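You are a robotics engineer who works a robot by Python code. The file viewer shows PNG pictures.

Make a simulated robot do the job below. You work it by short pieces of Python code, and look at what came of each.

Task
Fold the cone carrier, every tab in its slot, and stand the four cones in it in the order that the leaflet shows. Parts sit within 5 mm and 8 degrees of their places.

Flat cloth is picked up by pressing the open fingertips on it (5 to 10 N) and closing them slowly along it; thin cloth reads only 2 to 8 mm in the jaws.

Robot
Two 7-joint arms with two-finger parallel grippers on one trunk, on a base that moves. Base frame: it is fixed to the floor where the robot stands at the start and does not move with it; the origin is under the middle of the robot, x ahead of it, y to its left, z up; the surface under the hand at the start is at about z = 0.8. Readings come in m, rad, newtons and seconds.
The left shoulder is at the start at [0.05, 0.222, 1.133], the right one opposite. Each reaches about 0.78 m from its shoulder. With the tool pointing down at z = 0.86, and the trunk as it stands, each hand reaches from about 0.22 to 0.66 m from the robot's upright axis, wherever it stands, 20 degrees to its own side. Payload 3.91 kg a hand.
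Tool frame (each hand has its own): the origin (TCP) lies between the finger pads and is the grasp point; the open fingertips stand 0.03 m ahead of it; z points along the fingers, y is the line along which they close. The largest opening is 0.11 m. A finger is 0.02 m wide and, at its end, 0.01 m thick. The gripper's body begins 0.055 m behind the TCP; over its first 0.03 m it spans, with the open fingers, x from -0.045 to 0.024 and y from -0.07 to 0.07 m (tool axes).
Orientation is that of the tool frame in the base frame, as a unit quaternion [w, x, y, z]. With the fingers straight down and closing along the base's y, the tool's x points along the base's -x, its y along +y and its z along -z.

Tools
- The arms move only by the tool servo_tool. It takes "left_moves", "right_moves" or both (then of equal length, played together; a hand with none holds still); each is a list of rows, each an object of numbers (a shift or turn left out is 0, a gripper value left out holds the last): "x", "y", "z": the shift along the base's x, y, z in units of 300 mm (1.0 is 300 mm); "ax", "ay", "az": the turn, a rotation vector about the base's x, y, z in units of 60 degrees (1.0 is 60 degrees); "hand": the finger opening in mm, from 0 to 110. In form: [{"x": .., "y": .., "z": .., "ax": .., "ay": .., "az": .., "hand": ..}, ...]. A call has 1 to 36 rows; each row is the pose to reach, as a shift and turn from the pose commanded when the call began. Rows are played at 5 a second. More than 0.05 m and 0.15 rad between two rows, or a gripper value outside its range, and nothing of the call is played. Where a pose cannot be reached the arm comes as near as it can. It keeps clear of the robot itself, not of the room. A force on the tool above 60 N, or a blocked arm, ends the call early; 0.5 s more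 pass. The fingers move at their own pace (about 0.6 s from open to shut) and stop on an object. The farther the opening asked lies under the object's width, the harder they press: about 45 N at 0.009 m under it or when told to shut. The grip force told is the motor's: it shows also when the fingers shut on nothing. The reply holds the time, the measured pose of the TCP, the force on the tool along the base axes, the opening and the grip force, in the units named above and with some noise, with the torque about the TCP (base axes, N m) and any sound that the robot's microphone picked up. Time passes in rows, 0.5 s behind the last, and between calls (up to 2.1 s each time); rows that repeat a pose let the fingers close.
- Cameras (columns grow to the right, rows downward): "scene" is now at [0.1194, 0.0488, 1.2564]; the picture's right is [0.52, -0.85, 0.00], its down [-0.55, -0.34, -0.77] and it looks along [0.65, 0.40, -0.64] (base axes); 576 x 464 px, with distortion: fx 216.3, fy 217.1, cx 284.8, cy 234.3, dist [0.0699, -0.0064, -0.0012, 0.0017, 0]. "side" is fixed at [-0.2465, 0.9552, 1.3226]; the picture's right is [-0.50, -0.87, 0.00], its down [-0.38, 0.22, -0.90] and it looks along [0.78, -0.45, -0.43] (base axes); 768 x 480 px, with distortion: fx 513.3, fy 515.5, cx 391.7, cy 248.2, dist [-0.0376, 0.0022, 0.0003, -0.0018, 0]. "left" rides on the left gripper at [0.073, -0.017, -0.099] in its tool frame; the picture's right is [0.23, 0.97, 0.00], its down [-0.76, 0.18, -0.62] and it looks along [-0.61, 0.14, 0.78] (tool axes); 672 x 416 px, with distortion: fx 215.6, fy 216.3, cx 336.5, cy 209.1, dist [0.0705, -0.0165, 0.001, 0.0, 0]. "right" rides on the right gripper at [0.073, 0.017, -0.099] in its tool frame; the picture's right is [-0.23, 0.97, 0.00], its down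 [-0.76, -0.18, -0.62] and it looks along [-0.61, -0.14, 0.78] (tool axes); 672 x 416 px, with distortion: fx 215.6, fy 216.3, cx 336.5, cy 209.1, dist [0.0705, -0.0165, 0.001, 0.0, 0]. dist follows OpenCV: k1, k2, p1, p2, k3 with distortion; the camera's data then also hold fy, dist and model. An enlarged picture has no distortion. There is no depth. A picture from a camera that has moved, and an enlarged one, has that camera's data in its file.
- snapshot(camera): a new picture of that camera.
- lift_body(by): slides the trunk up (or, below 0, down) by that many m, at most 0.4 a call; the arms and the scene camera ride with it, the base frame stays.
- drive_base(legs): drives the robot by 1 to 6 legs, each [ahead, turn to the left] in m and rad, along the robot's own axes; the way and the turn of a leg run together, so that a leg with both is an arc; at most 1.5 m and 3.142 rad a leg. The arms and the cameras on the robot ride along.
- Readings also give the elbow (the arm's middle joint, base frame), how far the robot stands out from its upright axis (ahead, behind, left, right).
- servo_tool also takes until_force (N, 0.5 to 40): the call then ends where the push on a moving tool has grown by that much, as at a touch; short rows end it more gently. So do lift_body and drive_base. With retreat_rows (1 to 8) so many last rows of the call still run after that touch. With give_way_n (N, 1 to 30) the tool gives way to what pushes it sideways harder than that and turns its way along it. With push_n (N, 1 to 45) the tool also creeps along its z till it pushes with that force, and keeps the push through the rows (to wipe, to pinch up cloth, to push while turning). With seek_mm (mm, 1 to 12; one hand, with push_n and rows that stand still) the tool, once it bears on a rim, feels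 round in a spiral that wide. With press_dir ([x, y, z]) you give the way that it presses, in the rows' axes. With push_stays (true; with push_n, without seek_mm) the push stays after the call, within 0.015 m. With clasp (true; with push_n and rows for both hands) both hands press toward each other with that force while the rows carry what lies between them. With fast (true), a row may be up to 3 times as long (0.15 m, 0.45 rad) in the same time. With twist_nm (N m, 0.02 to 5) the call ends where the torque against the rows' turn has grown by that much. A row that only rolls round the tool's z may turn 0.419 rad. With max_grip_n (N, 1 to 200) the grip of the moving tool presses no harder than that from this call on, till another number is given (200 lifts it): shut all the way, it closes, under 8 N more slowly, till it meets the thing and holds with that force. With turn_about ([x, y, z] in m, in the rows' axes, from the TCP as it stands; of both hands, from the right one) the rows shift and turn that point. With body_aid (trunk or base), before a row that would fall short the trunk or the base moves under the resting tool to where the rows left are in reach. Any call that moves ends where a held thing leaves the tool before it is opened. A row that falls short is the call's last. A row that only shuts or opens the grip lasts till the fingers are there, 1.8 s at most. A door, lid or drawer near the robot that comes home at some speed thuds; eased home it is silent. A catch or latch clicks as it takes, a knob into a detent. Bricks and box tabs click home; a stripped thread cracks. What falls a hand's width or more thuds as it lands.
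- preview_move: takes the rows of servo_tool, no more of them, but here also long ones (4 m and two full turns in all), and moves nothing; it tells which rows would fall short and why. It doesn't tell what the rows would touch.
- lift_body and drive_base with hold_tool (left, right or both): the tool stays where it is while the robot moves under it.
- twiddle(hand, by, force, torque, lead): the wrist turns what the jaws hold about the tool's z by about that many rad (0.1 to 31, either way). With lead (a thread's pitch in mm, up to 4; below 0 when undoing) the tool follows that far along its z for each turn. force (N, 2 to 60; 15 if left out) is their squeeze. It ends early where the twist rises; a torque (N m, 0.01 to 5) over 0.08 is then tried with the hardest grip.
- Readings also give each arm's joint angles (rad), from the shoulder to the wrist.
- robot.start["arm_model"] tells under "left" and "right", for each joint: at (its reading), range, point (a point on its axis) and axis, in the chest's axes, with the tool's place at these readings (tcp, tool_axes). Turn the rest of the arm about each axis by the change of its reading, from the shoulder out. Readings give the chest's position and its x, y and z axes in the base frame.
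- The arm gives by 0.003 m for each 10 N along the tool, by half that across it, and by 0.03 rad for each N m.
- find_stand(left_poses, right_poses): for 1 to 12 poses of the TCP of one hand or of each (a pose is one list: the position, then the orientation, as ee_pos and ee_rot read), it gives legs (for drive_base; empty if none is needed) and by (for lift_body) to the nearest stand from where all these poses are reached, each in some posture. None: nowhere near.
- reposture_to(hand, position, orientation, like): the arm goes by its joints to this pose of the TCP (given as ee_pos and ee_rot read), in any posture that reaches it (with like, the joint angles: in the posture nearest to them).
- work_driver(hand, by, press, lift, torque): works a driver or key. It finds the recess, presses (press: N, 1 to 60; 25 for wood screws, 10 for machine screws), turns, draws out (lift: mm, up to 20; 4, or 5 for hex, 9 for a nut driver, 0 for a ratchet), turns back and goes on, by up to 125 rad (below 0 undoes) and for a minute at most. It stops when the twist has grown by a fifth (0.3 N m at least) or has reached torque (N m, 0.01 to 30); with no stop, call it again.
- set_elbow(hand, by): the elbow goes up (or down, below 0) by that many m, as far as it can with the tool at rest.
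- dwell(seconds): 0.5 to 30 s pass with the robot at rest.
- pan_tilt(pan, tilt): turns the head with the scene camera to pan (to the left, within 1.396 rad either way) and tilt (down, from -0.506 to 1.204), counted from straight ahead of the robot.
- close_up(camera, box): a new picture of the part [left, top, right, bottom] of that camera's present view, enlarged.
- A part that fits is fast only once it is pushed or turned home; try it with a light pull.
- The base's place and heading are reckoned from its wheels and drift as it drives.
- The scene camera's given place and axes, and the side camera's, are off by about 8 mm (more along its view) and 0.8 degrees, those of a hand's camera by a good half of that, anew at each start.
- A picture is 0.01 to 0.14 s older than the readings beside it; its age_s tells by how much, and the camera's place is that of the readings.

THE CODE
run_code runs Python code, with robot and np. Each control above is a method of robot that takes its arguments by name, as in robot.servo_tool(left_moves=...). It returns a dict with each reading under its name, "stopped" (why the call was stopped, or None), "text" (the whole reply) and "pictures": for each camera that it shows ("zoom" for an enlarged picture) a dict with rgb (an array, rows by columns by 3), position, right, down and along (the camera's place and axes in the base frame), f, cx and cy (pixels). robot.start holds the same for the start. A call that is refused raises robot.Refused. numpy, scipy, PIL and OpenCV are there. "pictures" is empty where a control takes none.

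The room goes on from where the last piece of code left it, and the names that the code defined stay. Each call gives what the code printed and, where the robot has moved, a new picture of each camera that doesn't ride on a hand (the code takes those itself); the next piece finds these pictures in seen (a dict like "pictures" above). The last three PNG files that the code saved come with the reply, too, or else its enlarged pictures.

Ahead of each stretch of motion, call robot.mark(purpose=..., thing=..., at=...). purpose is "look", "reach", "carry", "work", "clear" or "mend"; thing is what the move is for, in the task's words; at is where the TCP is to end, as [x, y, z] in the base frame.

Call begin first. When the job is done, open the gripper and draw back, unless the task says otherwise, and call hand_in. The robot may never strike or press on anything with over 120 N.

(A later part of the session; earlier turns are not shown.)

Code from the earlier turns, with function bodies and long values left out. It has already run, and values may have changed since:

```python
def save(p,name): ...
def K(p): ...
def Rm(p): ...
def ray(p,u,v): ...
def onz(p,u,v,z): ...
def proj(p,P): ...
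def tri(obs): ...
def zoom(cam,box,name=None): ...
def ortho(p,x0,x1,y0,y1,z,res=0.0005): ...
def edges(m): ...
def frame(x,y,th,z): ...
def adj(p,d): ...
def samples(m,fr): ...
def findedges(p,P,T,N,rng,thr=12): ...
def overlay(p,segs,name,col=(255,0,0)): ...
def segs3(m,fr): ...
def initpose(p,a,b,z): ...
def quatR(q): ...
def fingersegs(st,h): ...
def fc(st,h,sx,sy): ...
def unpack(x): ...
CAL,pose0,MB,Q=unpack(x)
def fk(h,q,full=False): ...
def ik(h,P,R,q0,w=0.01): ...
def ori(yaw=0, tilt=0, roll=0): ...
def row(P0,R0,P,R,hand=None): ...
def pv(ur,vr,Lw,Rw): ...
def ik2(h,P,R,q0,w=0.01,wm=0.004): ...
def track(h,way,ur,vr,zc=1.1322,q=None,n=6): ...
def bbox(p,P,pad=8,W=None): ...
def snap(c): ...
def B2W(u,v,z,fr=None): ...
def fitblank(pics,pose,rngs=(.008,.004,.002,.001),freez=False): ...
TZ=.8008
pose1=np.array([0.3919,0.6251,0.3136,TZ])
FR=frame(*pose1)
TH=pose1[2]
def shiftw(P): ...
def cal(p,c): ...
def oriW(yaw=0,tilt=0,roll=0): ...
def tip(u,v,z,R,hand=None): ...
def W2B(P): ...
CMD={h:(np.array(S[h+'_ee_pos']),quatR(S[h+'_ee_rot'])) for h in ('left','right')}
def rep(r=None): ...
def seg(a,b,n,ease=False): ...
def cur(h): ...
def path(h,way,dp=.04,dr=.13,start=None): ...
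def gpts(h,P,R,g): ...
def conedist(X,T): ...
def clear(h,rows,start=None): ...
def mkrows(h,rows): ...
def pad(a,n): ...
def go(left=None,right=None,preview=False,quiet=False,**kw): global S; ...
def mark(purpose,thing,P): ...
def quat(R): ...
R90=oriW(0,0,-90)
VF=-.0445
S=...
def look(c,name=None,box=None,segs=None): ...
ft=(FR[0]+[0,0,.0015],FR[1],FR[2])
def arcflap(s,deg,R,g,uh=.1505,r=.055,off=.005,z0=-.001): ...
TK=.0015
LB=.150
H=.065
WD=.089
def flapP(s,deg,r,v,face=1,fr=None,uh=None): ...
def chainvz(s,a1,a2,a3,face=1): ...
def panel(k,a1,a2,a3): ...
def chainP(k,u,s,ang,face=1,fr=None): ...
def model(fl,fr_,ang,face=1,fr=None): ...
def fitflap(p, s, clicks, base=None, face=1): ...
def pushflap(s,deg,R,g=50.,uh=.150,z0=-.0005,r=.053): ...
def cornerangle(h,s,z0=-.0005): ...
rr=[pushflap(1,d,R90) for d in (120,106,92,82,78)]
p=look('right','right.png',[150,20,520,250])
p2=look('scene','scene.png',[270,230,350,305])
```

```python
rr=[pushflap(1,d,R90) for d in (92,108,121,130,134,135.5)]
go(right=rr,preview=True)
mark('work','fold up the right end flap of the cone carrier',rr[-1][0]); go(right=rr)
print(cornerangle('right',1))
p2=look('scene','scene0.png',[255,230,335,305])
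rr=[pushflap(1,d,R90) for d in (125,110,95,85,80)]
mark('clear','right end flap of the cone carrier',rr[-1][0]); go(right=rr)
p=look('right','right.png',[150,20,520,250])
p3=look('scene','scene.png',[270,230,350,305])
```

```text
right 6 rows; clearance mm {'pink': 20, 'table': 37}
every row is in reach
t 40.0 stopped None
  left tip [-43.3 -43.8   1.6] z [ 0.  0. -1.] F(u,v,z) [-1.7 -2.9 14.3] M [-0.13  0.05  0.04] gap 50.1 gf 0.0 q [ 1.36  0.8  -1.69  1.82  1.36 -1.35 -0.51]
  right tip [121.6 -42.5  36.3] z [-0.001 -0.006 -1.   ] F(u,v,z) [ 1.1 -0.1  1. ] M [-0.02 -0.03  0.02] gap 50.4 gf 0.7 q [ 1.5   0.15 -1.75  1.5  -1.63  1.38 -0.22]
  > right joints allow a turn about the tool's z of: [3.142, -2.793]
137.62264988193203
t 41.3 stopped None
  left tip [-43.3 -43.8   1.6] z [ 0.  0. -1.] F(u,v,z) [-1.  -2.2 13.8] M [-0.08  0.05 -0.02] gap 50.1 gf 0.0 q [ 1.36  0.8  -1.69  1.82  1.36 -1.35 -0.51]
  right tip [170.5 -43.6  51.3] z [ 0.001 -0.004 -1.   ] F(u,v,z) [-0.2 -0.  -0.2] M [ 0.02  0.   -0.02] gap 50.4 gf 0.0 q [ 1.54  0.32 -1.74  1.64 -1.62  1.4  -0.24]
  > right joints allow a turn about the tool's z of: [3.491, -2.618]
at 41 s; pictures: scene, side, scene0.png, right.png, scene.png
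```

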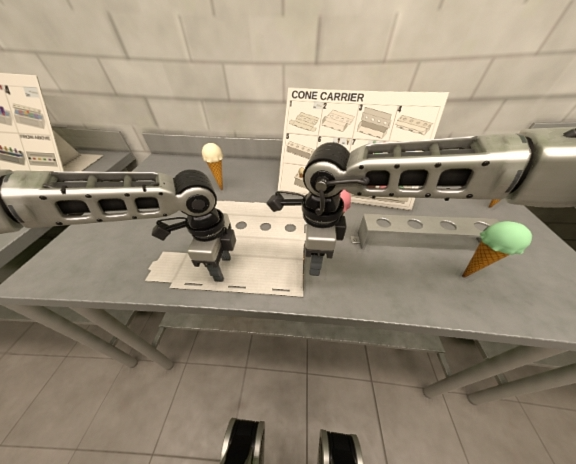

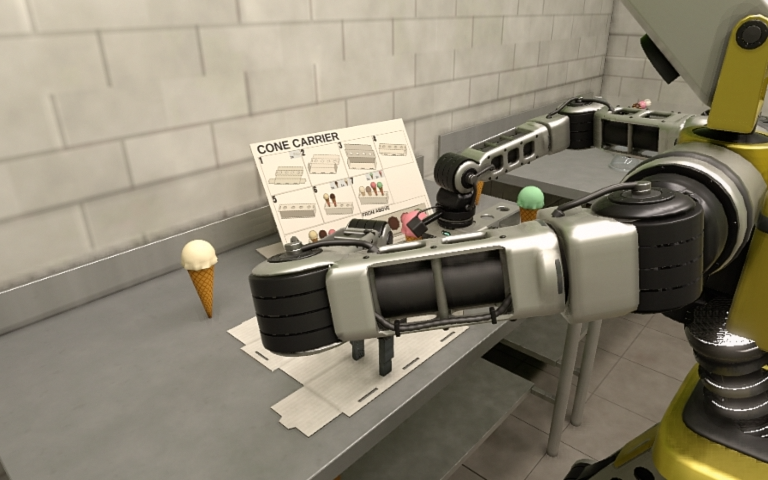

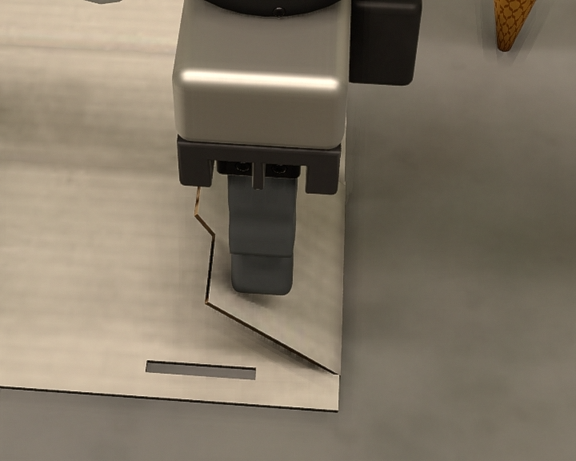

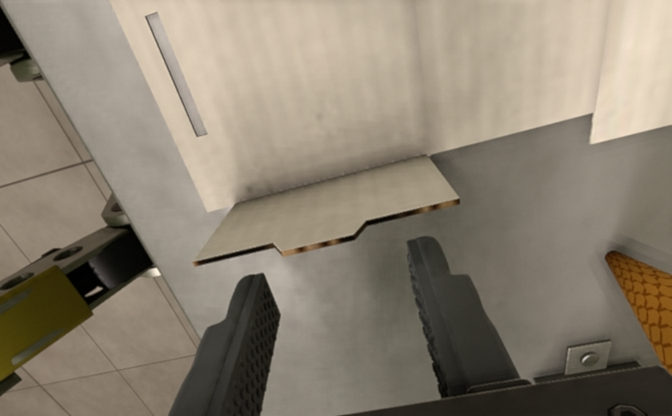

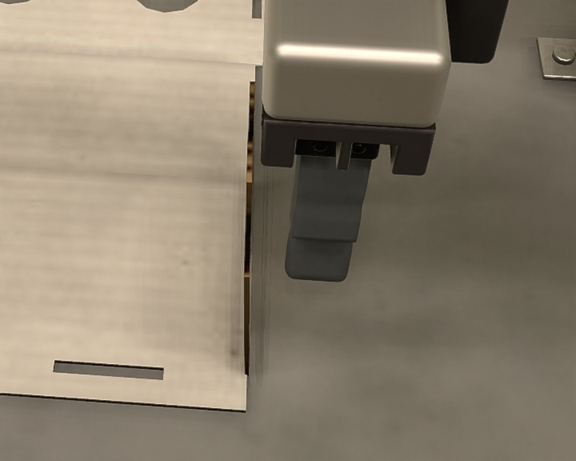

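```python
x=fitflap(p2,1,{1:(207,302),0:(338,374),3:(196,215),2:(213,236)},[((LB,-.1013),(338,409))],face=0)
x=fitflap(p3,1,{1:(247,274),0:(246.5,374),6:(253,82)},[((LB,-.1013),(245.5,410))],face=0)
x=fitflap(p,1,{1:(192.5,262),6:(459,199),3:(283,252),4:(355,235),0:(236,203),7:(427,155)},[((LB,-.1013),(207,211)),((.162,.0637),(590,144))],face=1)
```

```text
angle 138.2 shift [ 0.2  0.7 -0.9] res [-0.8  0.5  0.9  1.3 -0.7 -0.2  0.6 -2.   0.1  0.3]
angle 92.8 shift [ 0.2  0.8 -0.7] res [ 0.2  1.8 -0.1  1.  -0.2 -2.   0.1 -1.1]
angle 92.8 shift [ 1.5 -0.2 -1.3] res [-0.2  0.6  2.  -0.3 -1.8  0.3  0.3 -0.  -0.1 -0.5 -0.6 -1.8  1.2  0.9 -1.   0.8]
at 41 s; pictures: none, as the robot has not moved
```

```python
rr=[tip(.168,VF,.072,R90,50),tip(.155,VF,.082,R90,50),tip(.135,VF,.080,R90,50),tip(.127,VF,.066,R90,50),tip(.129,VF,.054,R90,50),tip(.136,VF,.053,R90,50),tip(.1405,VF,.053,R90,50),tip(.1417,VF,.053,R90,50)]
go(right=rr,preview=True)
mark('work','set the right end flap upright',rr[-1][0]); go(right=rr)
p2=look('scene','scene0.png',[270,230,350,305])
rr=[tip(.134,VF,.053,R90,50),tip(.126,VF,.052,R90,50)]
mark('clear','right end flap of the cone carrier',rr[-1][0]); go(right=rr)
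p3=look('scene','scene.png',[270,230,350,305])
```

```text
right 8 rows; clearance mm {'pink': 21, 'table': 53}
every row is in reach
t 43.1 stopped None
  left tip [-43.3 -43.7   1.6] z [ 0.  0. -1.] F(u,v,z) [-1.1 -2.7 14.5] M [-0.14  0.05  0.02] gap 50.1 gf 0.1 q [ 1.36  0.8  -1.69  1.82  1.36 -1.35 -0.51]
  right tip [140.3 -44.1  50.5] z [ 0.001 -0.004 -1.   ] F(u,v,z) [-0.3  0.5 -1. ] M [-0.04  0.02  0.03] gap 50.4 gf 0.0 q [ 1.52  0.22 -1.73  1.57 -1.61  1.4  -0.22]
  > right joints allow a turn about the tool's z of: [3.142, -2.618]
t 43.9 stopped None
  left tip [-43.3 -43.7   1.6] z [ 0.  0. -1.] F(u,v,z) [-2.4 -2.  14.6] M [-0.12  0.06  0.  ] gap 50.1 gf 0.1 q [ 1.36  0.8  -1.69  1.82  1.36 -1.35 -0.51]
  right tip [124.6 -44.1  49.9] z [ 0.    -0.007 -1.   ] F(u,v,z) [0.1 0.4 1. ] M [ 0.02  0.   -0.04] gap 50.4 gf 0.0 q [ 1.52  0.17 -1.73  1.52 -1.61  1.41 -0.22]
  > right joints allow a turn about the tool's z of: [3.142, -2.793]
at 44 s; pictures: scene, side, scene0.png, scene.png
```

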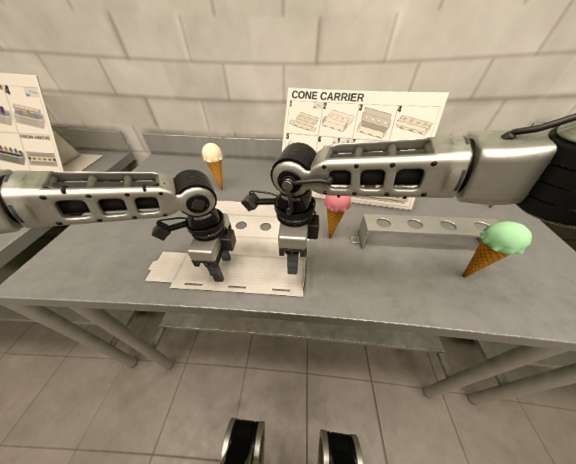

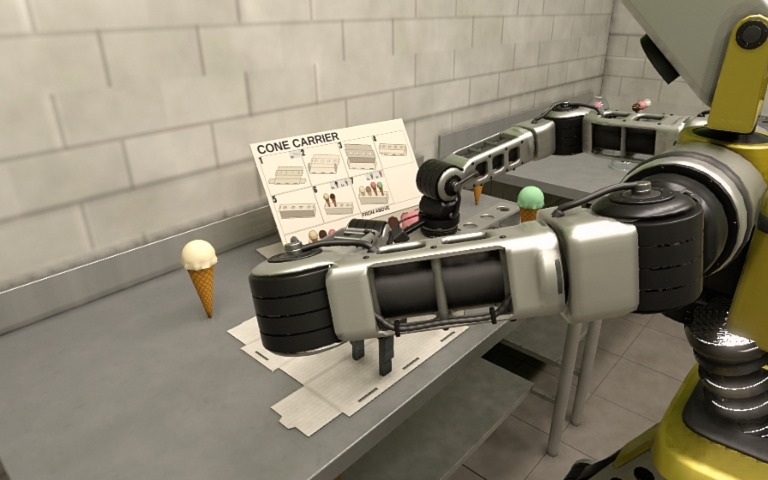

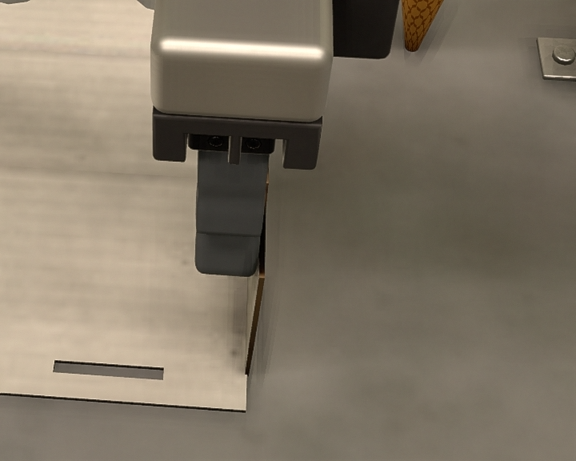

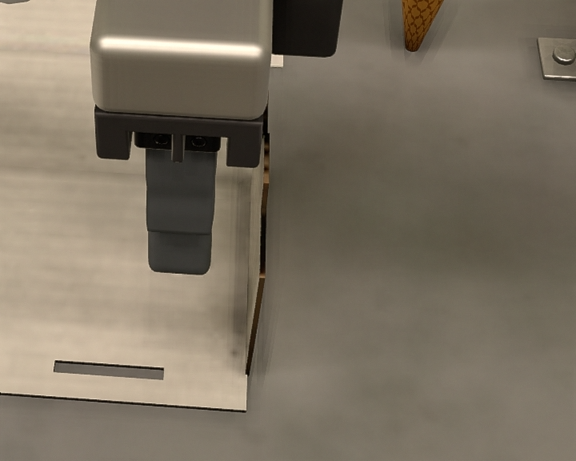

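```python
x=fitflap(p3,1,{1:(262,274.5),0:(247.5,374)},[((LB,-.1013),(245.5,410))],face=0)
def sync(h): CMD[h]=(np.array(S[h+'_ee_pos']),CMD[h][1])
sync('right')
rr=[tip(.128,VF,.069,R90,50),tip(.145,VF,.073,R90,50),tip(.165,VF,.072,R90,50),tip(.169,VF,.061,R90,50),tip(.165,VF,.057,R90,50),tip(.162,VF,.057,R90,50),tip(.1608,VF,.057,R90,50)]
mark('work','set the right end flap upright',rr[-1][0]); go(right=rr)
p3=look('scene','scene.png',[270,230,350,305])
```

```text
angle 88.6 shift [0.2 0.4 0.5] res [-0.1  1.2 -0.5  0.4  0.6 -1.6]
t 45.5 stopped None
  left tip [-43.3 -43.7   1.6] z [ 0.  0. -1.] F(u,v,z) [-1.1 -2.2 14.1] M [-0.12  0.08  0.02] gap 50.1 gf 0.1 q [ 1.36  0.8  -1.69  1.82  1.36 -1.35 -0.51]
  right tip [162.3 -45.1  57.4] z [ 0.001 -0.004 -1.   ] F(u,v,z) [ 0.2  1.1 -0.4] M [-0.01 -0.02  0.  ] gap 50.4 gf 0.1 q [ 1.54  0.29 -1.72  1.62 -1.61  1.42 -0.24]
  > right joints allow a turn about the tool's z of: [3.142, -2.618]
at 46 s; pictures: scene, side, scene.png
```

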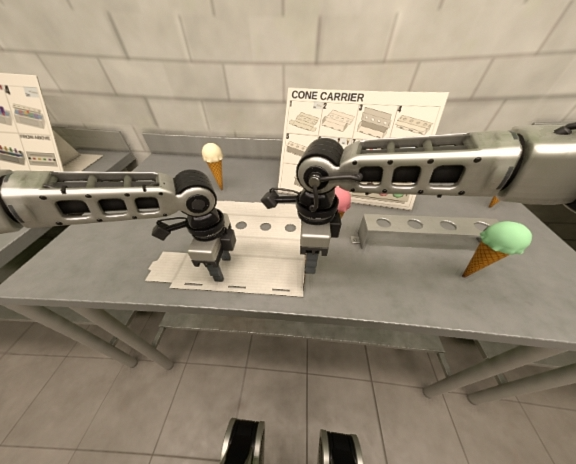

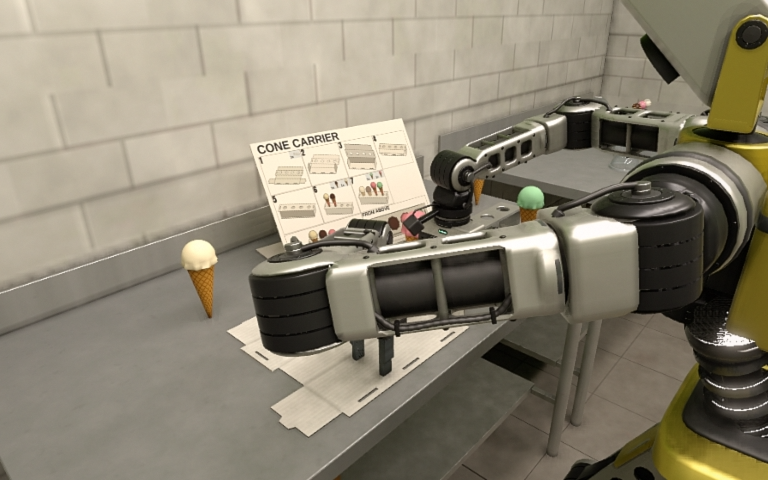

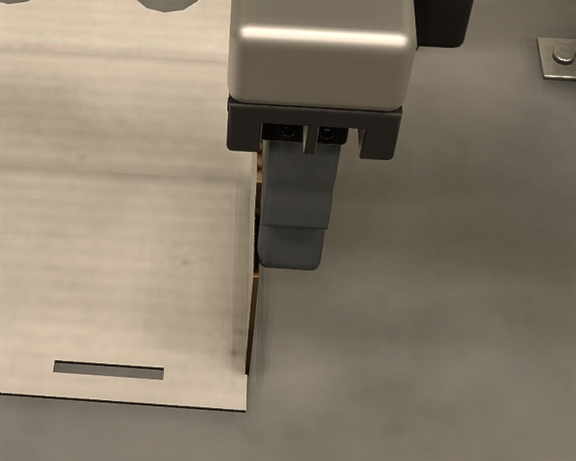

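```python
x=fitflap(p3,1,{1:(255.3,274),0:(247.3,374)},[((LB,-.1013),(245.5,410))],face=0)
STATE=dict(fl=0.,fr=90.4,ang=(0,0,0))
def rects(stt=None):
    stt=stt or STATE; R_={}
    for nm,s,a in (('flapL',-1,stt['fl']),('flapR',1,stt['fr'])):
        R_[nm]=(flapP(s,a,0,-.0875,0),flapP(s,a,.0635,-.0875,0),flapP(s,a,0,-.0015,0))
        R_['tab'+nm[-1]]=(flapP(s,a,.0635,VF-.0147,0),flapP(s,a,.0725,VF-.0147,0),flapP(s,a,.0635,VF+.0147,0))
    for k,(nm,w,ln) in enumerate((('back',LB,H),('deck',.162,WD),('front',LB,H+.002))):
        R_[nm]=(chainP(k,-w,0,stt['ang'],0),chainP(k,w,0,stt['ang'],0),chainP(k,-w,ln,stt['ang'],0))
    return R_
def rectdist(X,r):
    o,a,b=r; a=a-o;b=b-o; d=X-o
    s=np.clip(d@a/(a@a),0,1);t=np.clip(d@b/(b@b),0,1)
    return np.linalg.norm(d-s[:,None]*a-t[:,None]*b,axis=1).min()-TK/2
def gdense(h,P,R,g):
    g=(110 if g is None else g)/2000; L=[]
    for s in (1,-1):
        for z in np.arange(.03,-.056,-.004):
            for x in np.linspace(-.01,.01,6):
                for y in np.linspace(g,g+(.01 if z>.005 else .018),4): L.append((x,s*y,z))
    for z in np.arange(-.055,-.121,-.008):
        for y in np.linspace(-.072,.072,25):
            for x in np.linspace(-.045,.024,10): L.append((x,y,z))
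    return np.r_[P+np.array(L)@R.T,gpts(h,P,R,g*2000)[-110:]]
from scipy.spatial import cKDTree
def clearc(h,rows,states=None,other=None,start=None,thr=.03):
    a=start or cur(h); m={}
    for i,b in enumerate(rows):
        R_=rects(states[i] if states else None)
        for P,R,g in (seg(a,b,2) if not states else [b[:3]]):
            X=gdense(h,P,R,g)
            for k,r_ in R_.items():
                d=rectdist(X,r_)
                if d<m.get(k,(9,))[0]: m[k]=(d,i)
        if other:
            o=other[min(i,len(other)-1)]; d=cKDTree(gdense('left' if h=='right' else 'right',*o[:3])).query(X)[0].min()
            if d<m.get('hand',(9,))[0]: m['hand']=(d,i)
        a=b
    print(h,'carrier clearance',{k:(int(v[0]*1000),v[1]) for k,v in m.items() if v[0]<thr or k=='hand'})
def edge(u,v,z,R,g,sx=1):
    # the fingertips' edge on the tool's sx side lies at (u,v,z)
    return (B2W(u,v,z)-.03*R[:,2]-sx*.01*R[:,0],R,g)
RH=oriW(15,60,0)
sync('left')
rr=path('right',[tip(.166,VF,.075,R90,50),tip(.160,VF-.005,.100,R90,50),tip(.10,-.075,.098,oriW(10,35,-35),60),edge(.08,-.072,.05,oriW(15,52,-10),60),edge(.08,-.066,.02,RH,60),edge(.08,-.066,.005,RH,60)],dr=.145)
n=len(rr)
ll=path('left',[tip(-.052,VF,.018,R90,50)+(2,),tip(-.12,VF,.034,R90,75)+(3,),tip(-.19,VF,.034,R90,97)+(3,),tip(-.2,VF,.024,R90,97)+(2,)])
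go(left=ll,right=rr,preview=True); clearc('right',rr,other=ll); clearc('left',ll)
qL=S['left_joint angles']
R180=oriW(0,0,180)
track('left',[('flap',(-.2,-.045,0),ori(0,0,-90)),('mid',(-.13,.05,0.1),ori(0,0,-135)),('holes',(-.072,.11,0),ori(0,0,180)),('B45',(-.072,.078,.078),ori(0,45,180)),('B',(-.072,.01,.11),ori(0,85,180)),('hook',(0,.155,.16),ori(0,10,180)),('top',(0,0.01,.2),ori(0,10,180)),('C',(0,-.05,.1),ori(0,0,180)),('deck',(0,-.06,.066),ori(0,0,180)),('van',(-.144,.293,.085),ori(0,72,180)),('h1',(-.108,-.036,.085),ori(-25,72,180))],.13,-.474,q=qL);
```

```text
angle 90.6 shift [0.2 0.4 0.5] res [-0.1  1.3 -0.5  0.4  0.5 -1.6]
left 19 rows; clearance mm {'table': 4}
right 19 rows; clearance mm {'pink': 24, 'table': 5}
every row is in reach
right carrier clearance {'flapR': (3, 0), 'tabR': (10, 0), 'hand': (46, 1)}
left carrier clearance {'flapL': (23, 9), 'back': (9, 0)}
left flap [ 1.35  1.11 -1.65  1.73  1.42 -1.31 -0.93] err 0.0000 0.000 elbow [0.2  0.48 1.1 ]
left mid [ 1.55  0.76 -1.58  1.39  1.56 -1.55 -1.73] err 0.0000 0.000 elbow [0.28 0.41 1.13]
left holes [ 1.38  0.4  -1.62  0.89  1.51 -1.37 -2.64] err 0.0000 0.000 elbow [0.33 0.32 1.08]
left B45 [ 1.33  0.9  -1.61  1.95  0.57 -1.11 -1.82] err 0.0000 0.000 elbow [0.24 0.44 1.08]
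left B [ 0.9   1.01 -1.67  2.22 -0.69 -1.32 -1.3 ] err 0.0000 0.000 elbow [0.19 0.46 1.02]
left hook [ 1.55  0.24 -1.33  0.85  1.3  -1.59 -2.56] err 0.0000 0.000 elbow [0.34 0.27 1.13]
left top [ 1.64  0.6  -1.39  1.71  1.5  -1.7  -2.05] err 0.0000 0.000 elbow [0.31 0.37 1.15]
left C [ 1.54  0.66 -1.57  1.85  1.54 -1.56 -1.96] err 0.0000 0.000 elbow [0.3  0.39 1.12]
left deck [ 1.51  0.67 -1.65  1.88  1.49 -1.47 -1.93] err 0.0000 0.000 elbow [0.3  0.39 1.12]
left van [ 1.16  0.55 -1.4   0.93 -0.03 -0.38 -1.69] err 0.0000 0.000 elbow [0.29 0.36 1.03]
left h1 [ 0.6   1.47 -1.32  2.26 -0.81 -0.47 -1.14] err 0.0000 0.000 elbow [0.08 0.52 1.09]
at 46 s; pictures: scene, side
```

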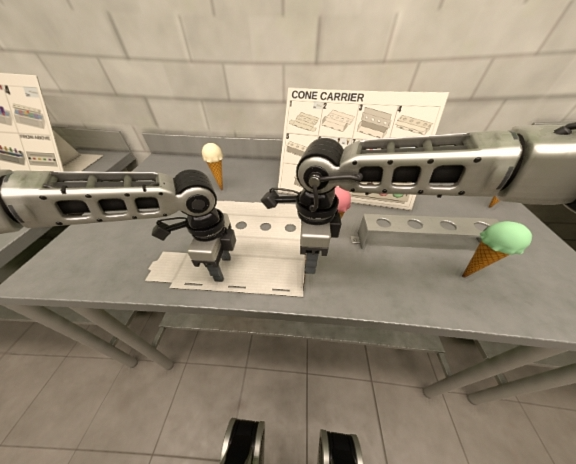

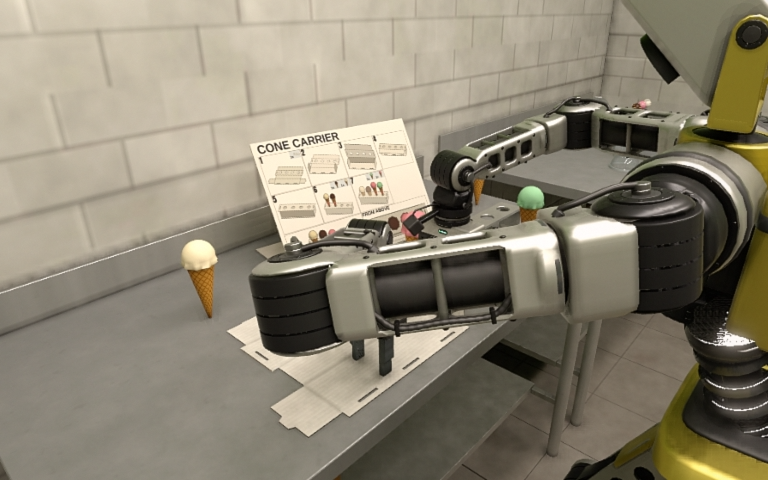

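```python
clearc('right',rr[4:],start=rr[3])
mark('reach','base and left end flap of the cone carrier',rr[-1][0]); go(left=ll,right=rr,max_grip_n=10)
sync('left'); sync('right')
mark('work','hold down the base of the cone carrier',edge(.08,-.066,.001,RH,60)[0])
go(right=[cur('right')]*6,push_n=20,push_stays=True,press_dir=[0,0,-1])
p=look('left','left.png',[150,20,520,250],segs3(MB,ft)+fingersegs(S,'left'))
x=fitblank([p],[*pose1[:3],TZ+.0015],rngs=(.003,.002,.001),freez=True); print(W2B([x[0],x[1],x[3]])*1000)
```

```text
right carrier clearance {'flapR': (12, 13), 'tabR': (18, 8)}
t 50.3 stopped None
  left tip [-201.7  -45.5   15.4] z [ 0.     0.003 -1.   ] F(u,v,z) [-0.3  0.4  0.8] M [-0.01  0.01 -0.02] gap 97.0 gf 0.0 q [ 1.44  1.18 -1.71  1.78  1.46 -1.33 -0.94]
  right tip [ 80.8 -61.3  14. ] z [ 0.838  0.222 -0.498] F(u,v,z) [-1.  -0.4  0.2] M [-0.    0.03 -0.03] gap 59.5 gf 0.0 q [ 1.62 -0.19 -2.38  1.98 -2.82  1.49 -0.71]
  > left joints allow a turn about the tool's z of: [1.92, -3.84]
  > right joints allow a turn about the tool's z of: [3.665, -2.443]
t 51.7 stopped None
  left tip [-201.   -48.    16.6] z [ 0.     0.003 -1.   ] F(u,v,z) [ 0.4 -1.1  0.5] M [ 0.02 -0.02  0.01] gap 97.0 gf 0.0 q [ 1.44  1.18 -1.71  1.78  1.46 -1.33 -0.94]
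  right tip [ 79.9 -59.4   9.4] z [ 0.853  0.226 -0.47 ] F(u,v,z) [ 0.1 -0.3 20.3] M [ 0.49 -0.04  0.03] gap 59.5 gf 0.1 q [ 1.6  -0.21 -2.41  1.95 -2.85  1.52 -0.69]
  > right joints allow a turn about the tool's z of: [3.665, -2.443]
[53] med 0.23 [0.3921 0.626  0.3121 0.8019] 17.88
[-0.8143  0.4376  1.0966]
at 52 s; pictures: scene, side, left.png
```

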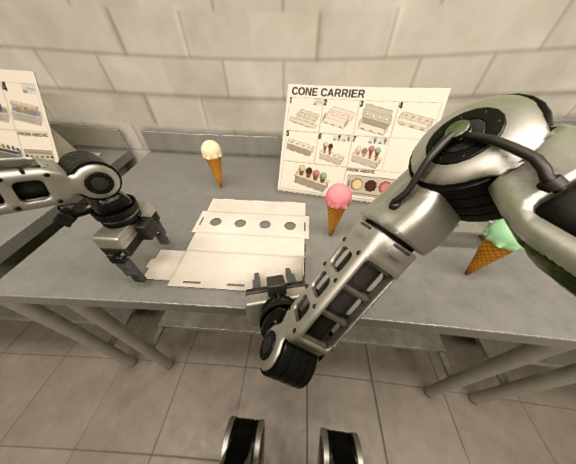

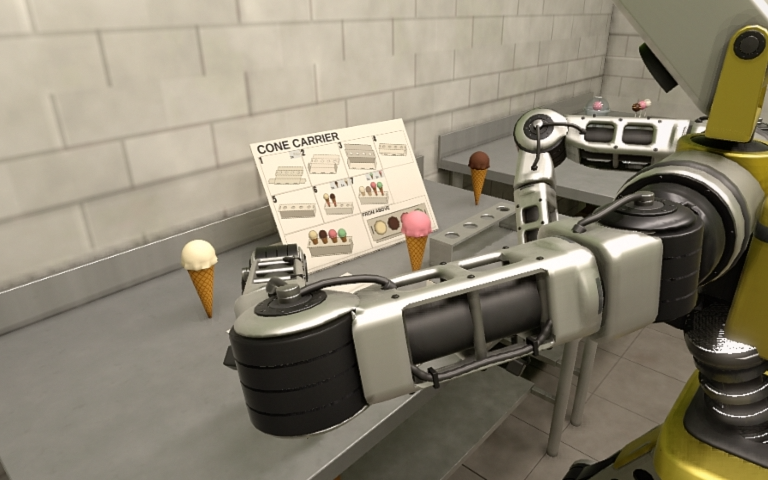

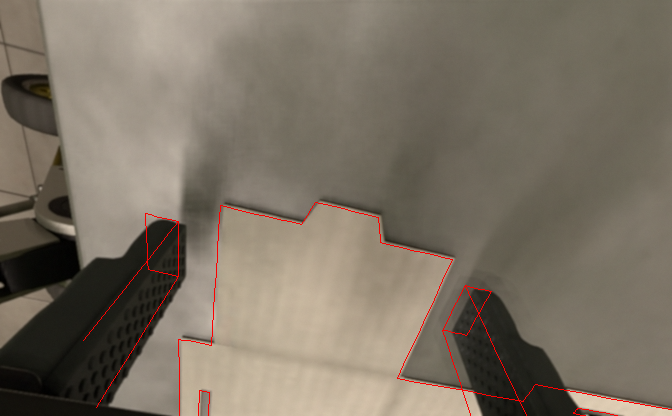

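```python
sync('left')
ll=path('left',[tip(-.2005,-.0452,.0015,R90,97)+(2,)])
mark('reach','left end flap of the cone carrier',ll[-1][0]); go(left=ll,quiet=True)
go(left=[cur('left')]*5,push_n=4)
if S['left_contact_force'][2]>2.5:
    c=cur('left'); go(left=[(c[0],c[1],60.)]*2,max_grip_n=10)
p=look('left','left.png',[200,60,480,240],segs3(MB,ft)+fingersegs(S,'left'))
```

```text
t 54.6 stopped None
  left tip [-200.6  -42.3   -1. ] z [ 0.     0.003 -1.   ] F(u,v,z) [-0.8  0.2  2.7] M [-0.02  0.02  0.03] gap 97.0 gf 0.2 q [ 1.4   1.16 -1.72  1.74  1.45 -1.29 -0.95]
  right tip [ 80.2 -59.8   9.4] z [ 0.854  0.223 -0.47 ] F(u,v,z) [-0.3  0.6 19. ] M [ 0.46 -0.03  0.03] gap 59.5 gf 0.0 q [ 1.6  -0.21 -2.41  1.95 -2.85  1.52 -0.69]
  > left joints allow a turn about the tool's z of: [1.92, -3.84]
t 56.0 stopped None
  left tip [-200.5  -42.9   -0.9] z [ 0.     0.003 -1.   ] F(u,v,z) [-0.8 -1.   3.4] M [-0.01  0.03  0.  ] gap 85.3 gf 11.6 q [ 1.4   1.16 -1.72  1.74  1.44 -1.29 -0.95]
  right tip [ 80.3 -59.9   9.5] z [ 0.853  0.223 -0.471] F(u,v,z) [ 0.3  1.  19.1] M [ 0.44 -0.07 -0.01] gap 59.5 gf 0.0 q [ 1.6  -0.21 -2.41  1.95 -2.85  1.52 -0.69]
  > left joints allow a turn about the tool's z of: [1.92, -3.84]
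at 56 s; pictures: scene, side, left.png
```

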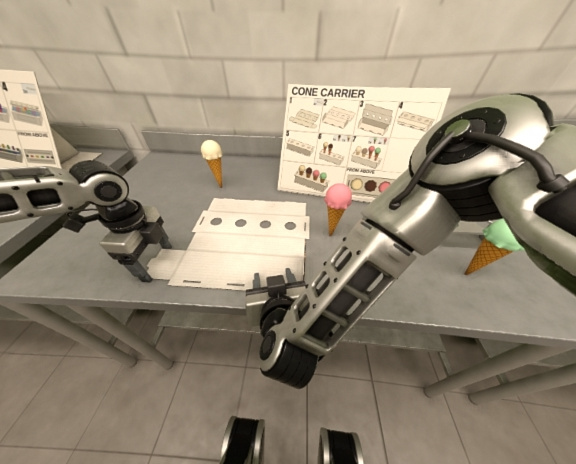

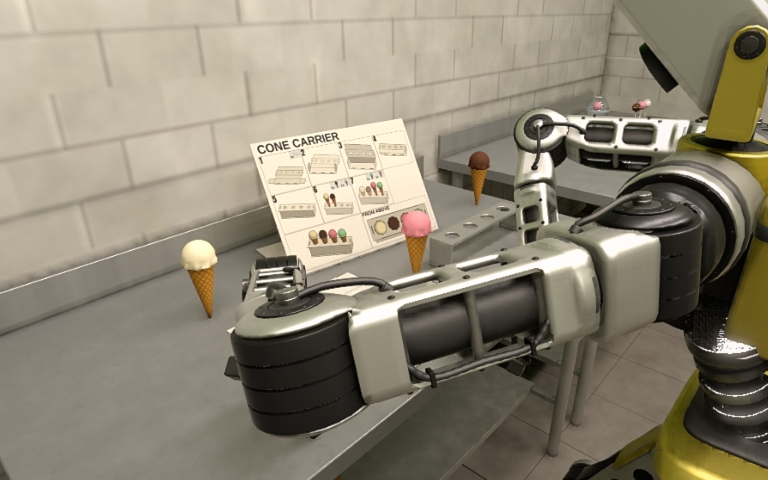

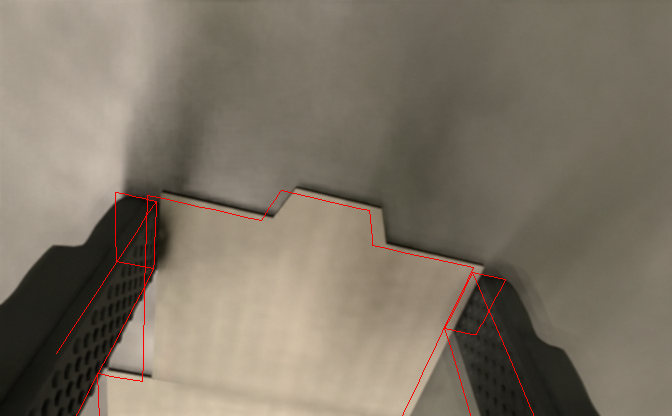

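```python
VL=-.0429
def arcflapL(deg,g,uh=.1505,r=.055,off=.005,z0=-.0008):
    a=np.radians(deg); return tip(-(uh+r*np.cos(a)-off),VL,z0+r*np.sin(a),R90,g)
ll=[arcflapL(d,60.) for d in (4,10,19,29,39,49,56,60)]
mark('work','fold up the left end flap of the cone carrier',ll[-1][0]); go(left=ll)
p=look('left','left0.png',[150,20,520,250])
if abs(S['left_finger_gap']-.085)<.002:
    c=cur('left')
    ll=[(c[0],c[1],97.),(c[0],c[1],97.)]+[tip(-.190,VL,.044,R90,97),tip(-.210,VL,.034,R90,97),tip(-.223,VL,.022,R90,97)]
    mark('reach','outer side of the left end flap',ll[-1][0]); go(left=ll)
p=look('left','left.png',[150,20,520,250])
p2=look('scene','scene.png',[130,190,330,310])
```

```text
t 58.1 stopped None
  left tip [-175.8  -42.7   47.6] z [ 0.005  0.006 -1.   ] F(u,v,z) [-5.2  0.8  2.6] M [ 0.    0.23 -0.09] gap 85.3 gf 11.4 q [ 1.48  1.15 -1.65  1.83  1.48 -1.42 -0.87]
  right tip [ 80.1 -59.7   9.4] z [ 0.853  0.223 -0.471] F(u,v,z) [ 0.3  0.4 19.3] M [ 0.44 -0.02 -0.05] gap 59.5 gf 0.5 q [ 1.6  -0.21 -2.41  1.95 -2.85  1.52 -0.69]
  > left joints allow a turn about the tool's z of: [2.094, -3.84]
t 60.1 stopped None
  left tip [-222.3  -44.3   20.5] z [ 0.001 -0.004 -1.   ] F(u,v,z) [ 1.1 -1.  -0.2] M [-0.03 -0.02  0.  ] gap 96.8 gf 0.0 q [ 1.41  1.22 -1.66  1.74  1.48 -1.34 -1.03]
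  right tip [ 80.2 -59.8   9.5] z [ 0.853  0.223 -0.471] F(u,v,z) [ 0.5 -1.5 19.3] M [ 0.47 -0.06 -0.03] gap 59.5 gf 0.1 q [ 1.6  -0.21 -2.41  1.95 -2.85  1.52 -0.69]
  > left joints allow a turn about the tool's z of: [1.92, -4.014]
at 60 s; pictures: scene, side, left0.png, left.png, scene.png
```

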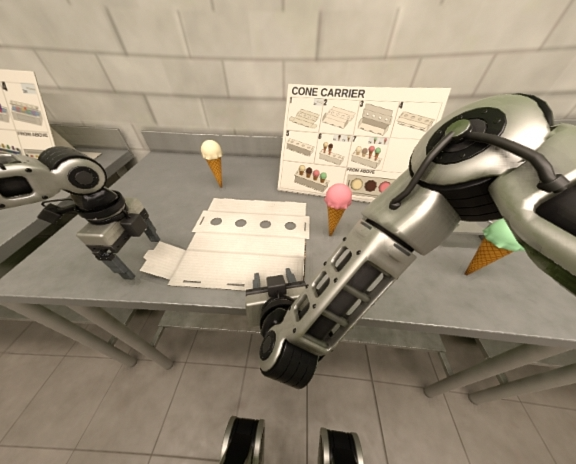

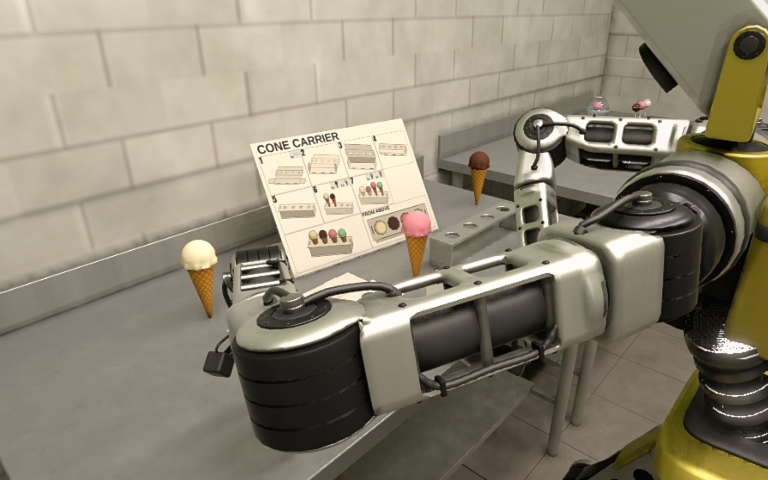

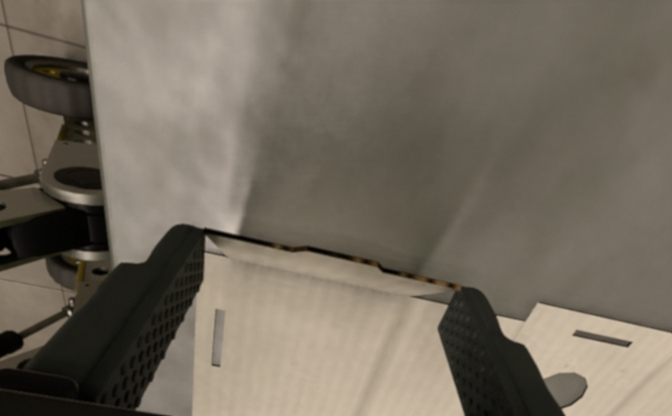

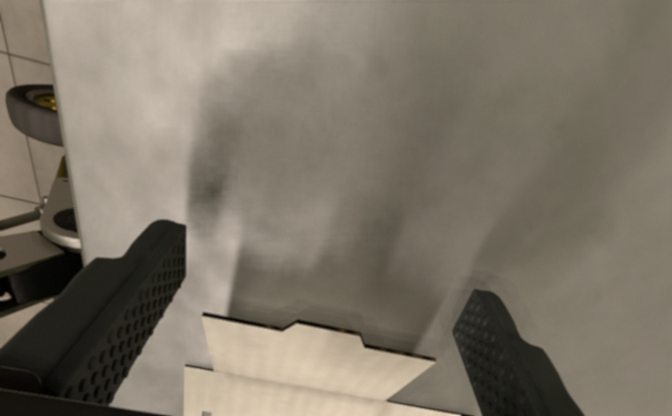

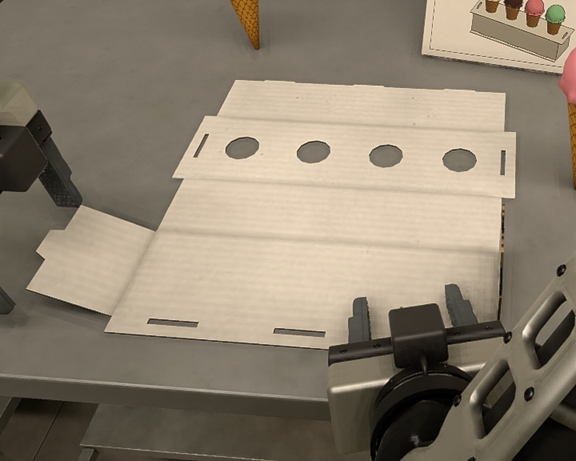

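```python
x=fitblank([p2],[*pose1[:3],TZ+.0015],rngs=(.004,.002,.001)); print(W2B([x[0],x[1],x[3]])*1000,np.degrees(x[2]-TH))
xs=x.copy()
a=fitflap(p2,-1,{1:(27,288),6:(82,205),3:(37,253),4:(50,230),0:(110,314),7:(157,231)},[((-LB,-.1013),(104,331)),((-.162,.0637),(173,178))])
a=fitflap(p,-1,{1:(203,315),6:(436,360),3:(298,322),4:(360,334)},[((-LB,-.1013),(184,366))])
```

```text
[248] med 0.25 [0.3921 0.6256 0.3071 0.8023] 17.6
[-0.457   0.3365  1.5   ] -0.36959172603546264
angle 27.1 shift [ 0.2  2.1 -0.3] res [-0.6  1.3 -1.2 -0.1 -1.2 -1.1  0.4  0.   3.3  1.3 -0.3 -0.2  0.9 -0.3 -1.7 -0.9]
angle 27.5 shift [ 0.9  2.  -1.5] res [-1.1 -0.1  0.8 -0.2 -1.6 -0.4  1.   0.2  1.3  1. ]
at 60 s; pictures: none, as the robot has not moved
```

```python
def setpose(x):
    global FR,TH,ft,posec
    posec=np.array([x[0],x[1],x[2],TZ]); FR=frame(*posec); TH=x[2]; ft=(FR[0]+[0,0,.0015],FR[1],FR[2])
setpose(xs); R90=oriW(0,0,-90); sync('left')
ll=[tip(-.225,VF,.018,R90,75),tip(-.223,VF,.017,R90,50)]+[pushflap(-1,d,R90) for d in (30,43,56,69,82,95,108,120,129,133,134.5)]
go(left=ll,preview=True)
mark('work','fold up the left end flap of the cone carrier',ll[-1][0]); go(left=ll,max_grip_n=30)
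print(cornerangle('left',-1))
p2=look('scene','scene0.png',[160,215,260,300])
```

```text
left 13 rows; clearance mm {'table': 17}
every row is in reach
t 63.0 stopped None
  left tip [-125.6  -44.4   38.6] z [ 0.003 -0.    -1.   ] F(u,v,z) [0.1 1.1 1.7] M [-0.05  0.04 -0.03] gap 49.7 gf 0.1 q [ 1.47  1.04 -1.67  1.86  1.47 -1.41 -0.73]
  right tip [ 80.9 -59.7   9.5] z [ 0.852  0.229 -0.471] F(u,v,z) [-0.6  0.9 20. ] M [ 0.44 -0.09  0.04] gap 59.5 gf 0.1 q [ 1.6  -0.2  -2.4   1.96 -2.84  1.52 -0.7 ]
  > left joints allow a turn about the tool's z of: [2.269, -3.665]
132.74465041580794
at 63 s; pictures: scene, side, scene0.png
```

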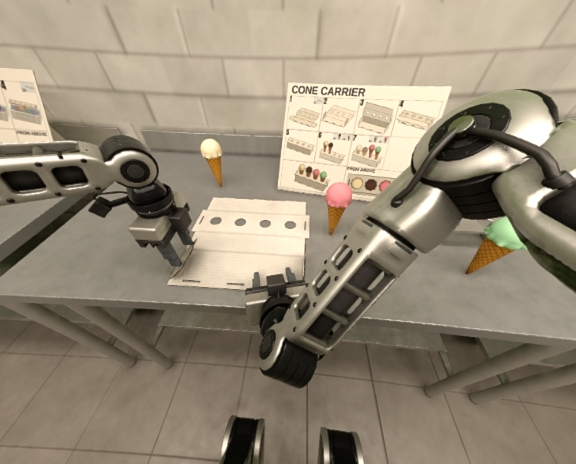

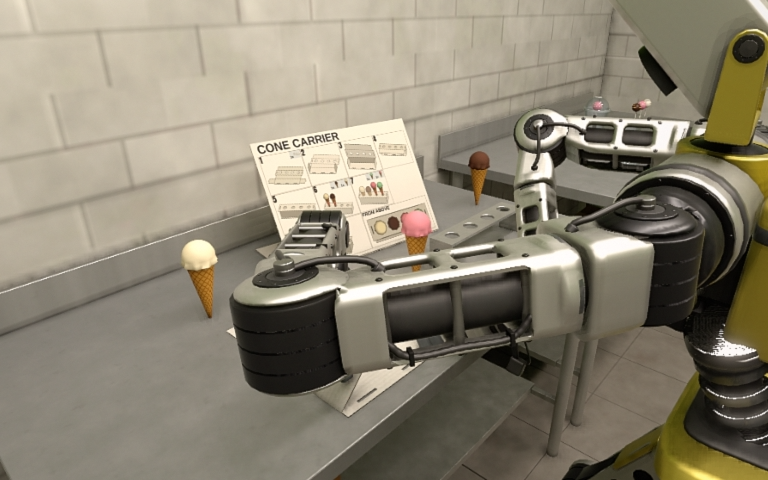

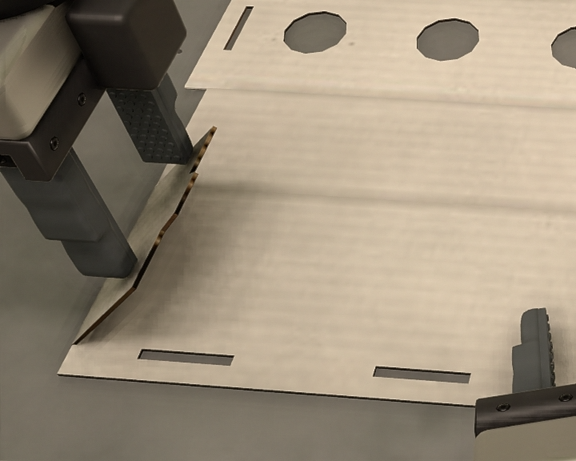

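```python
a=fitflap(p2,-1,{1:(134.5,290),6:(214,128),0:(76,343),4:(195,175),3:(176,215)},[((-LB,-.1013),(57.5,374)),((-.162,.0637),(184,87))],face=0)
```

```text
angle 132.8 shift [ 0.2  0.3 -1.6] res [-0.4 -1.5  1.3 -0.9 -2.6  3.1  1.8 -2.1 -0.2 -0.   0.1 -0.1  0.1  1.5]
at 63 s; pictures: none, as the robot has not moved
```

```python
ll=[pushflap(-1,d,R90) for d in (136.5,137.5)]
mark('work','fold up the left end flap of the cone carrier',ll[-1][0]); go(left=ll,quiet=True)
print(cornerangle('left',-1))
ll=[pushflap(-1,d,R90) for d in (128,113,98,86,80)]
mark('clear','left end flap of the cone carrier',ll[-1][0]); go(left=ll)
p2=look('scene','scene0.png',[135,205,225,295])
p=look('left','left.png',[150,60,520,290])
```

```text
134.74093815052802
t 65.1 stopped None
  left tip [-172.6  -45.    52.3] z [ 0.007 -0.002 -1.   ] F(u,v,z) [-0.3  0.1  0.5] M [ 0.01 -0.01  0.02] gap 49.8 gf 0.1 q [ 1.48  1.15 -1.64  1.83  1.5  -1.43 -0.87]
  right tip [ 80.9 -59.7   9.5] z [ 0.852  0.229 -0.471] F(u,v,z) [-0.1  0.4 18.5] M [ 0.44 -0.03  0.01] gap 59.5 gf 0.1 q [ 1.6  -0.2  -2.4   1.96 -2.84  1.52 -0.7 ]
  > left joints allow a turn about the tool's z of: [2.094, -3.84]
at 65 s; pictures: scene, side, scene0.png, left.png
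```

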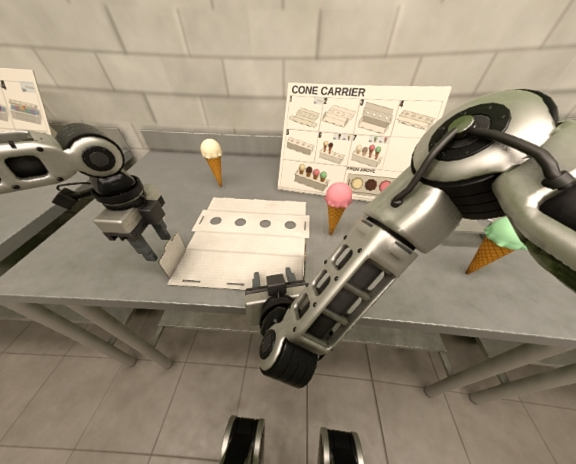

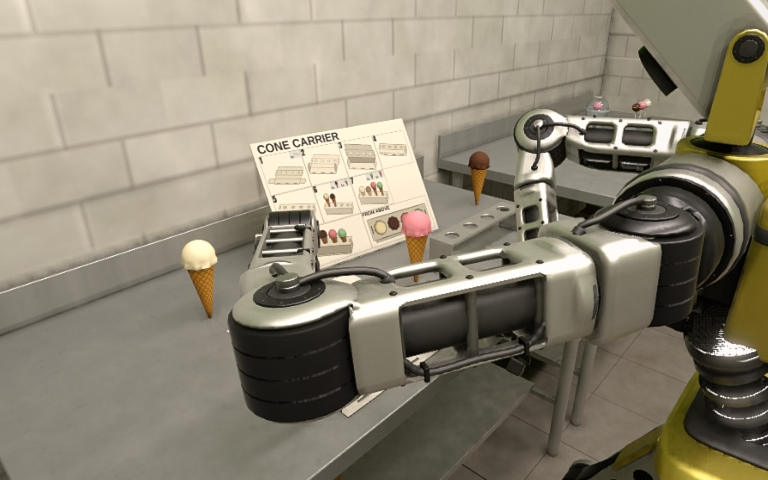

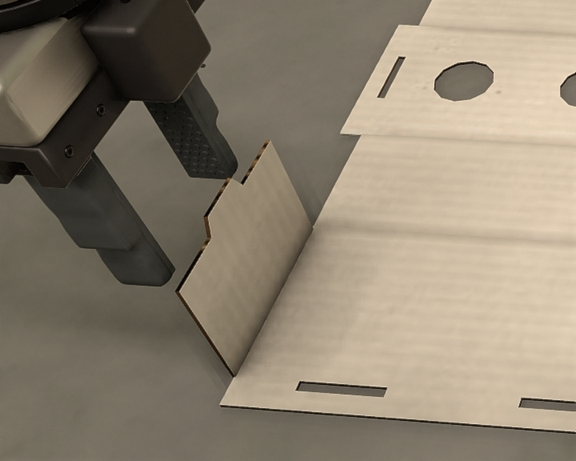

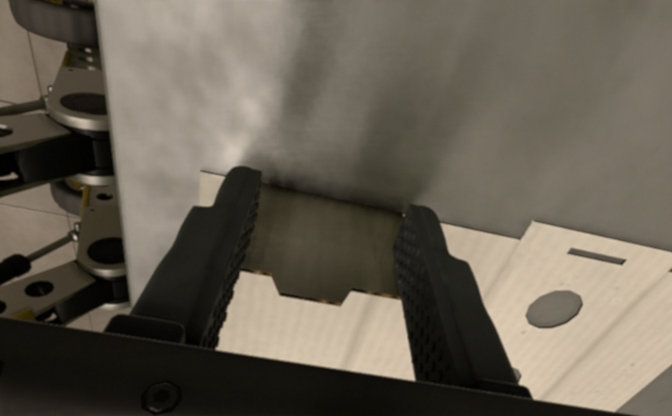

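```python
a=fitflap(p2,-1,{1:(179.5,290),6:(271.5,141),0:(235,375),7:(312.5,229),4:(232,179),3:(208,217)},[((-LB,-.1013),(220,405)),((-.162,.0637),(340,133))],face=1)
a=fitflap(p,-1,{3:(280,295),4:(341,305)},[((-LB,-.1013),(200,171)),((-.162,.0637),(531,221)),((-LB,.0637),(519,238))],face=1)
pa=look('scene','z1.png',[150,225,200,290],model(90,90,(0,0,0),face=1))
pb=look('scene','z2.png',[280,225,330,290],model(90,90,(0,0,0),face=0))
```

```text
angle 91.6 shift [-0.1  0.5 -1.2] res [ 0.   1.3 -0.4 -1.6  0.7  2.7  1.2 -0.   0.4 -1.7  0.1 -0.2 -1.  -1.2 -1.   0.5]
angle 90.9 shift [ 1.5 -1.5 -1.5] res [-1.1 -0.5  0.6  0.5  0.1 -0.4  0.5 -0.5  0.4  1.4]
at 65 s; pictures: z1.png, z2.png
```

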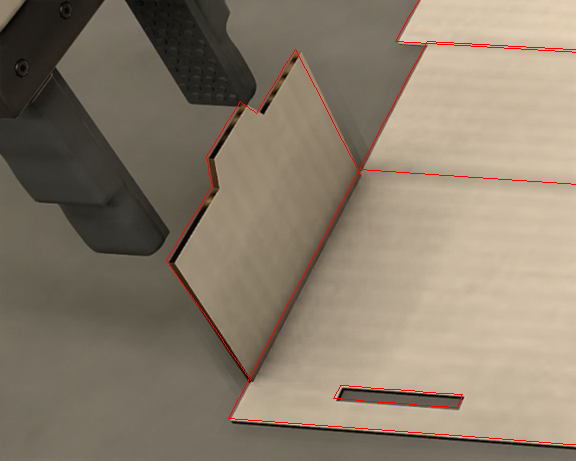

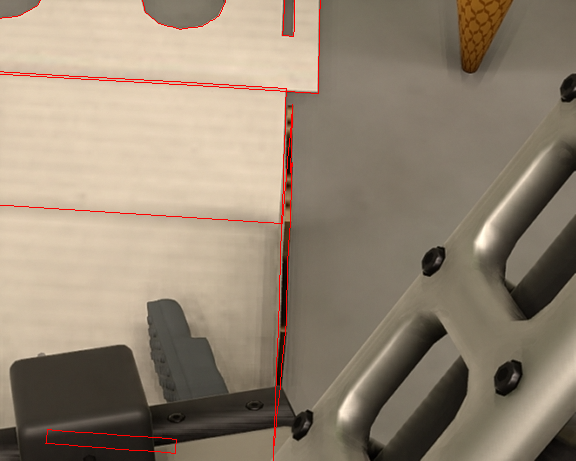

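```python
sync('left')
ll=[tip(-.170,VF,.071,R90,50),tip(-.152,VF,.075,R90,50),tip(-.133,VF,.073,R90,50),tip(-.130,VF,.062,R90,50),tip(-.134,VF,.057,R90,50),tip(-.137,VF,.056,R90,50),tip(-.1382,VF,.056,R90,50),tip(-.139,VF,.056,R90,50)]
mark('work','set the left end flap upright',ll[-1][0]); go(left=ll)
pa=look('scene','z1.png',[150,225,200,290],model(90,90,(0,0,0),face=1))
```

```text
t 67.0 stopped None
  left tip [-137.7  -42.    55.9] z [ 0.007 -0.002 -1.   ] F(u,v,z) [ 0.4 -0.7 -0.6] M [ 0.   -0.03  0.03] gap 49.8 gf 0.0 q [ 1.48  1.08 -1.63  1.86  1.49 -1.44 -0.77]
  right tip [ 81.  -59.6   9.4] z [ 0.852  0.229 -0.471] F(u,v,z) [ 0.2 -0.4 19.7] M [ 0.47 -0.03  0.01] gap 59.5 gf 0.0 q [ 1.6  -0.21 -2.41  1.95 -2.85  1.52 -0.69]
  > left joints allow a turn about the tool's z of: [2.094, -3.665]
at 67 s; pictures: scene, side, z1.png
```

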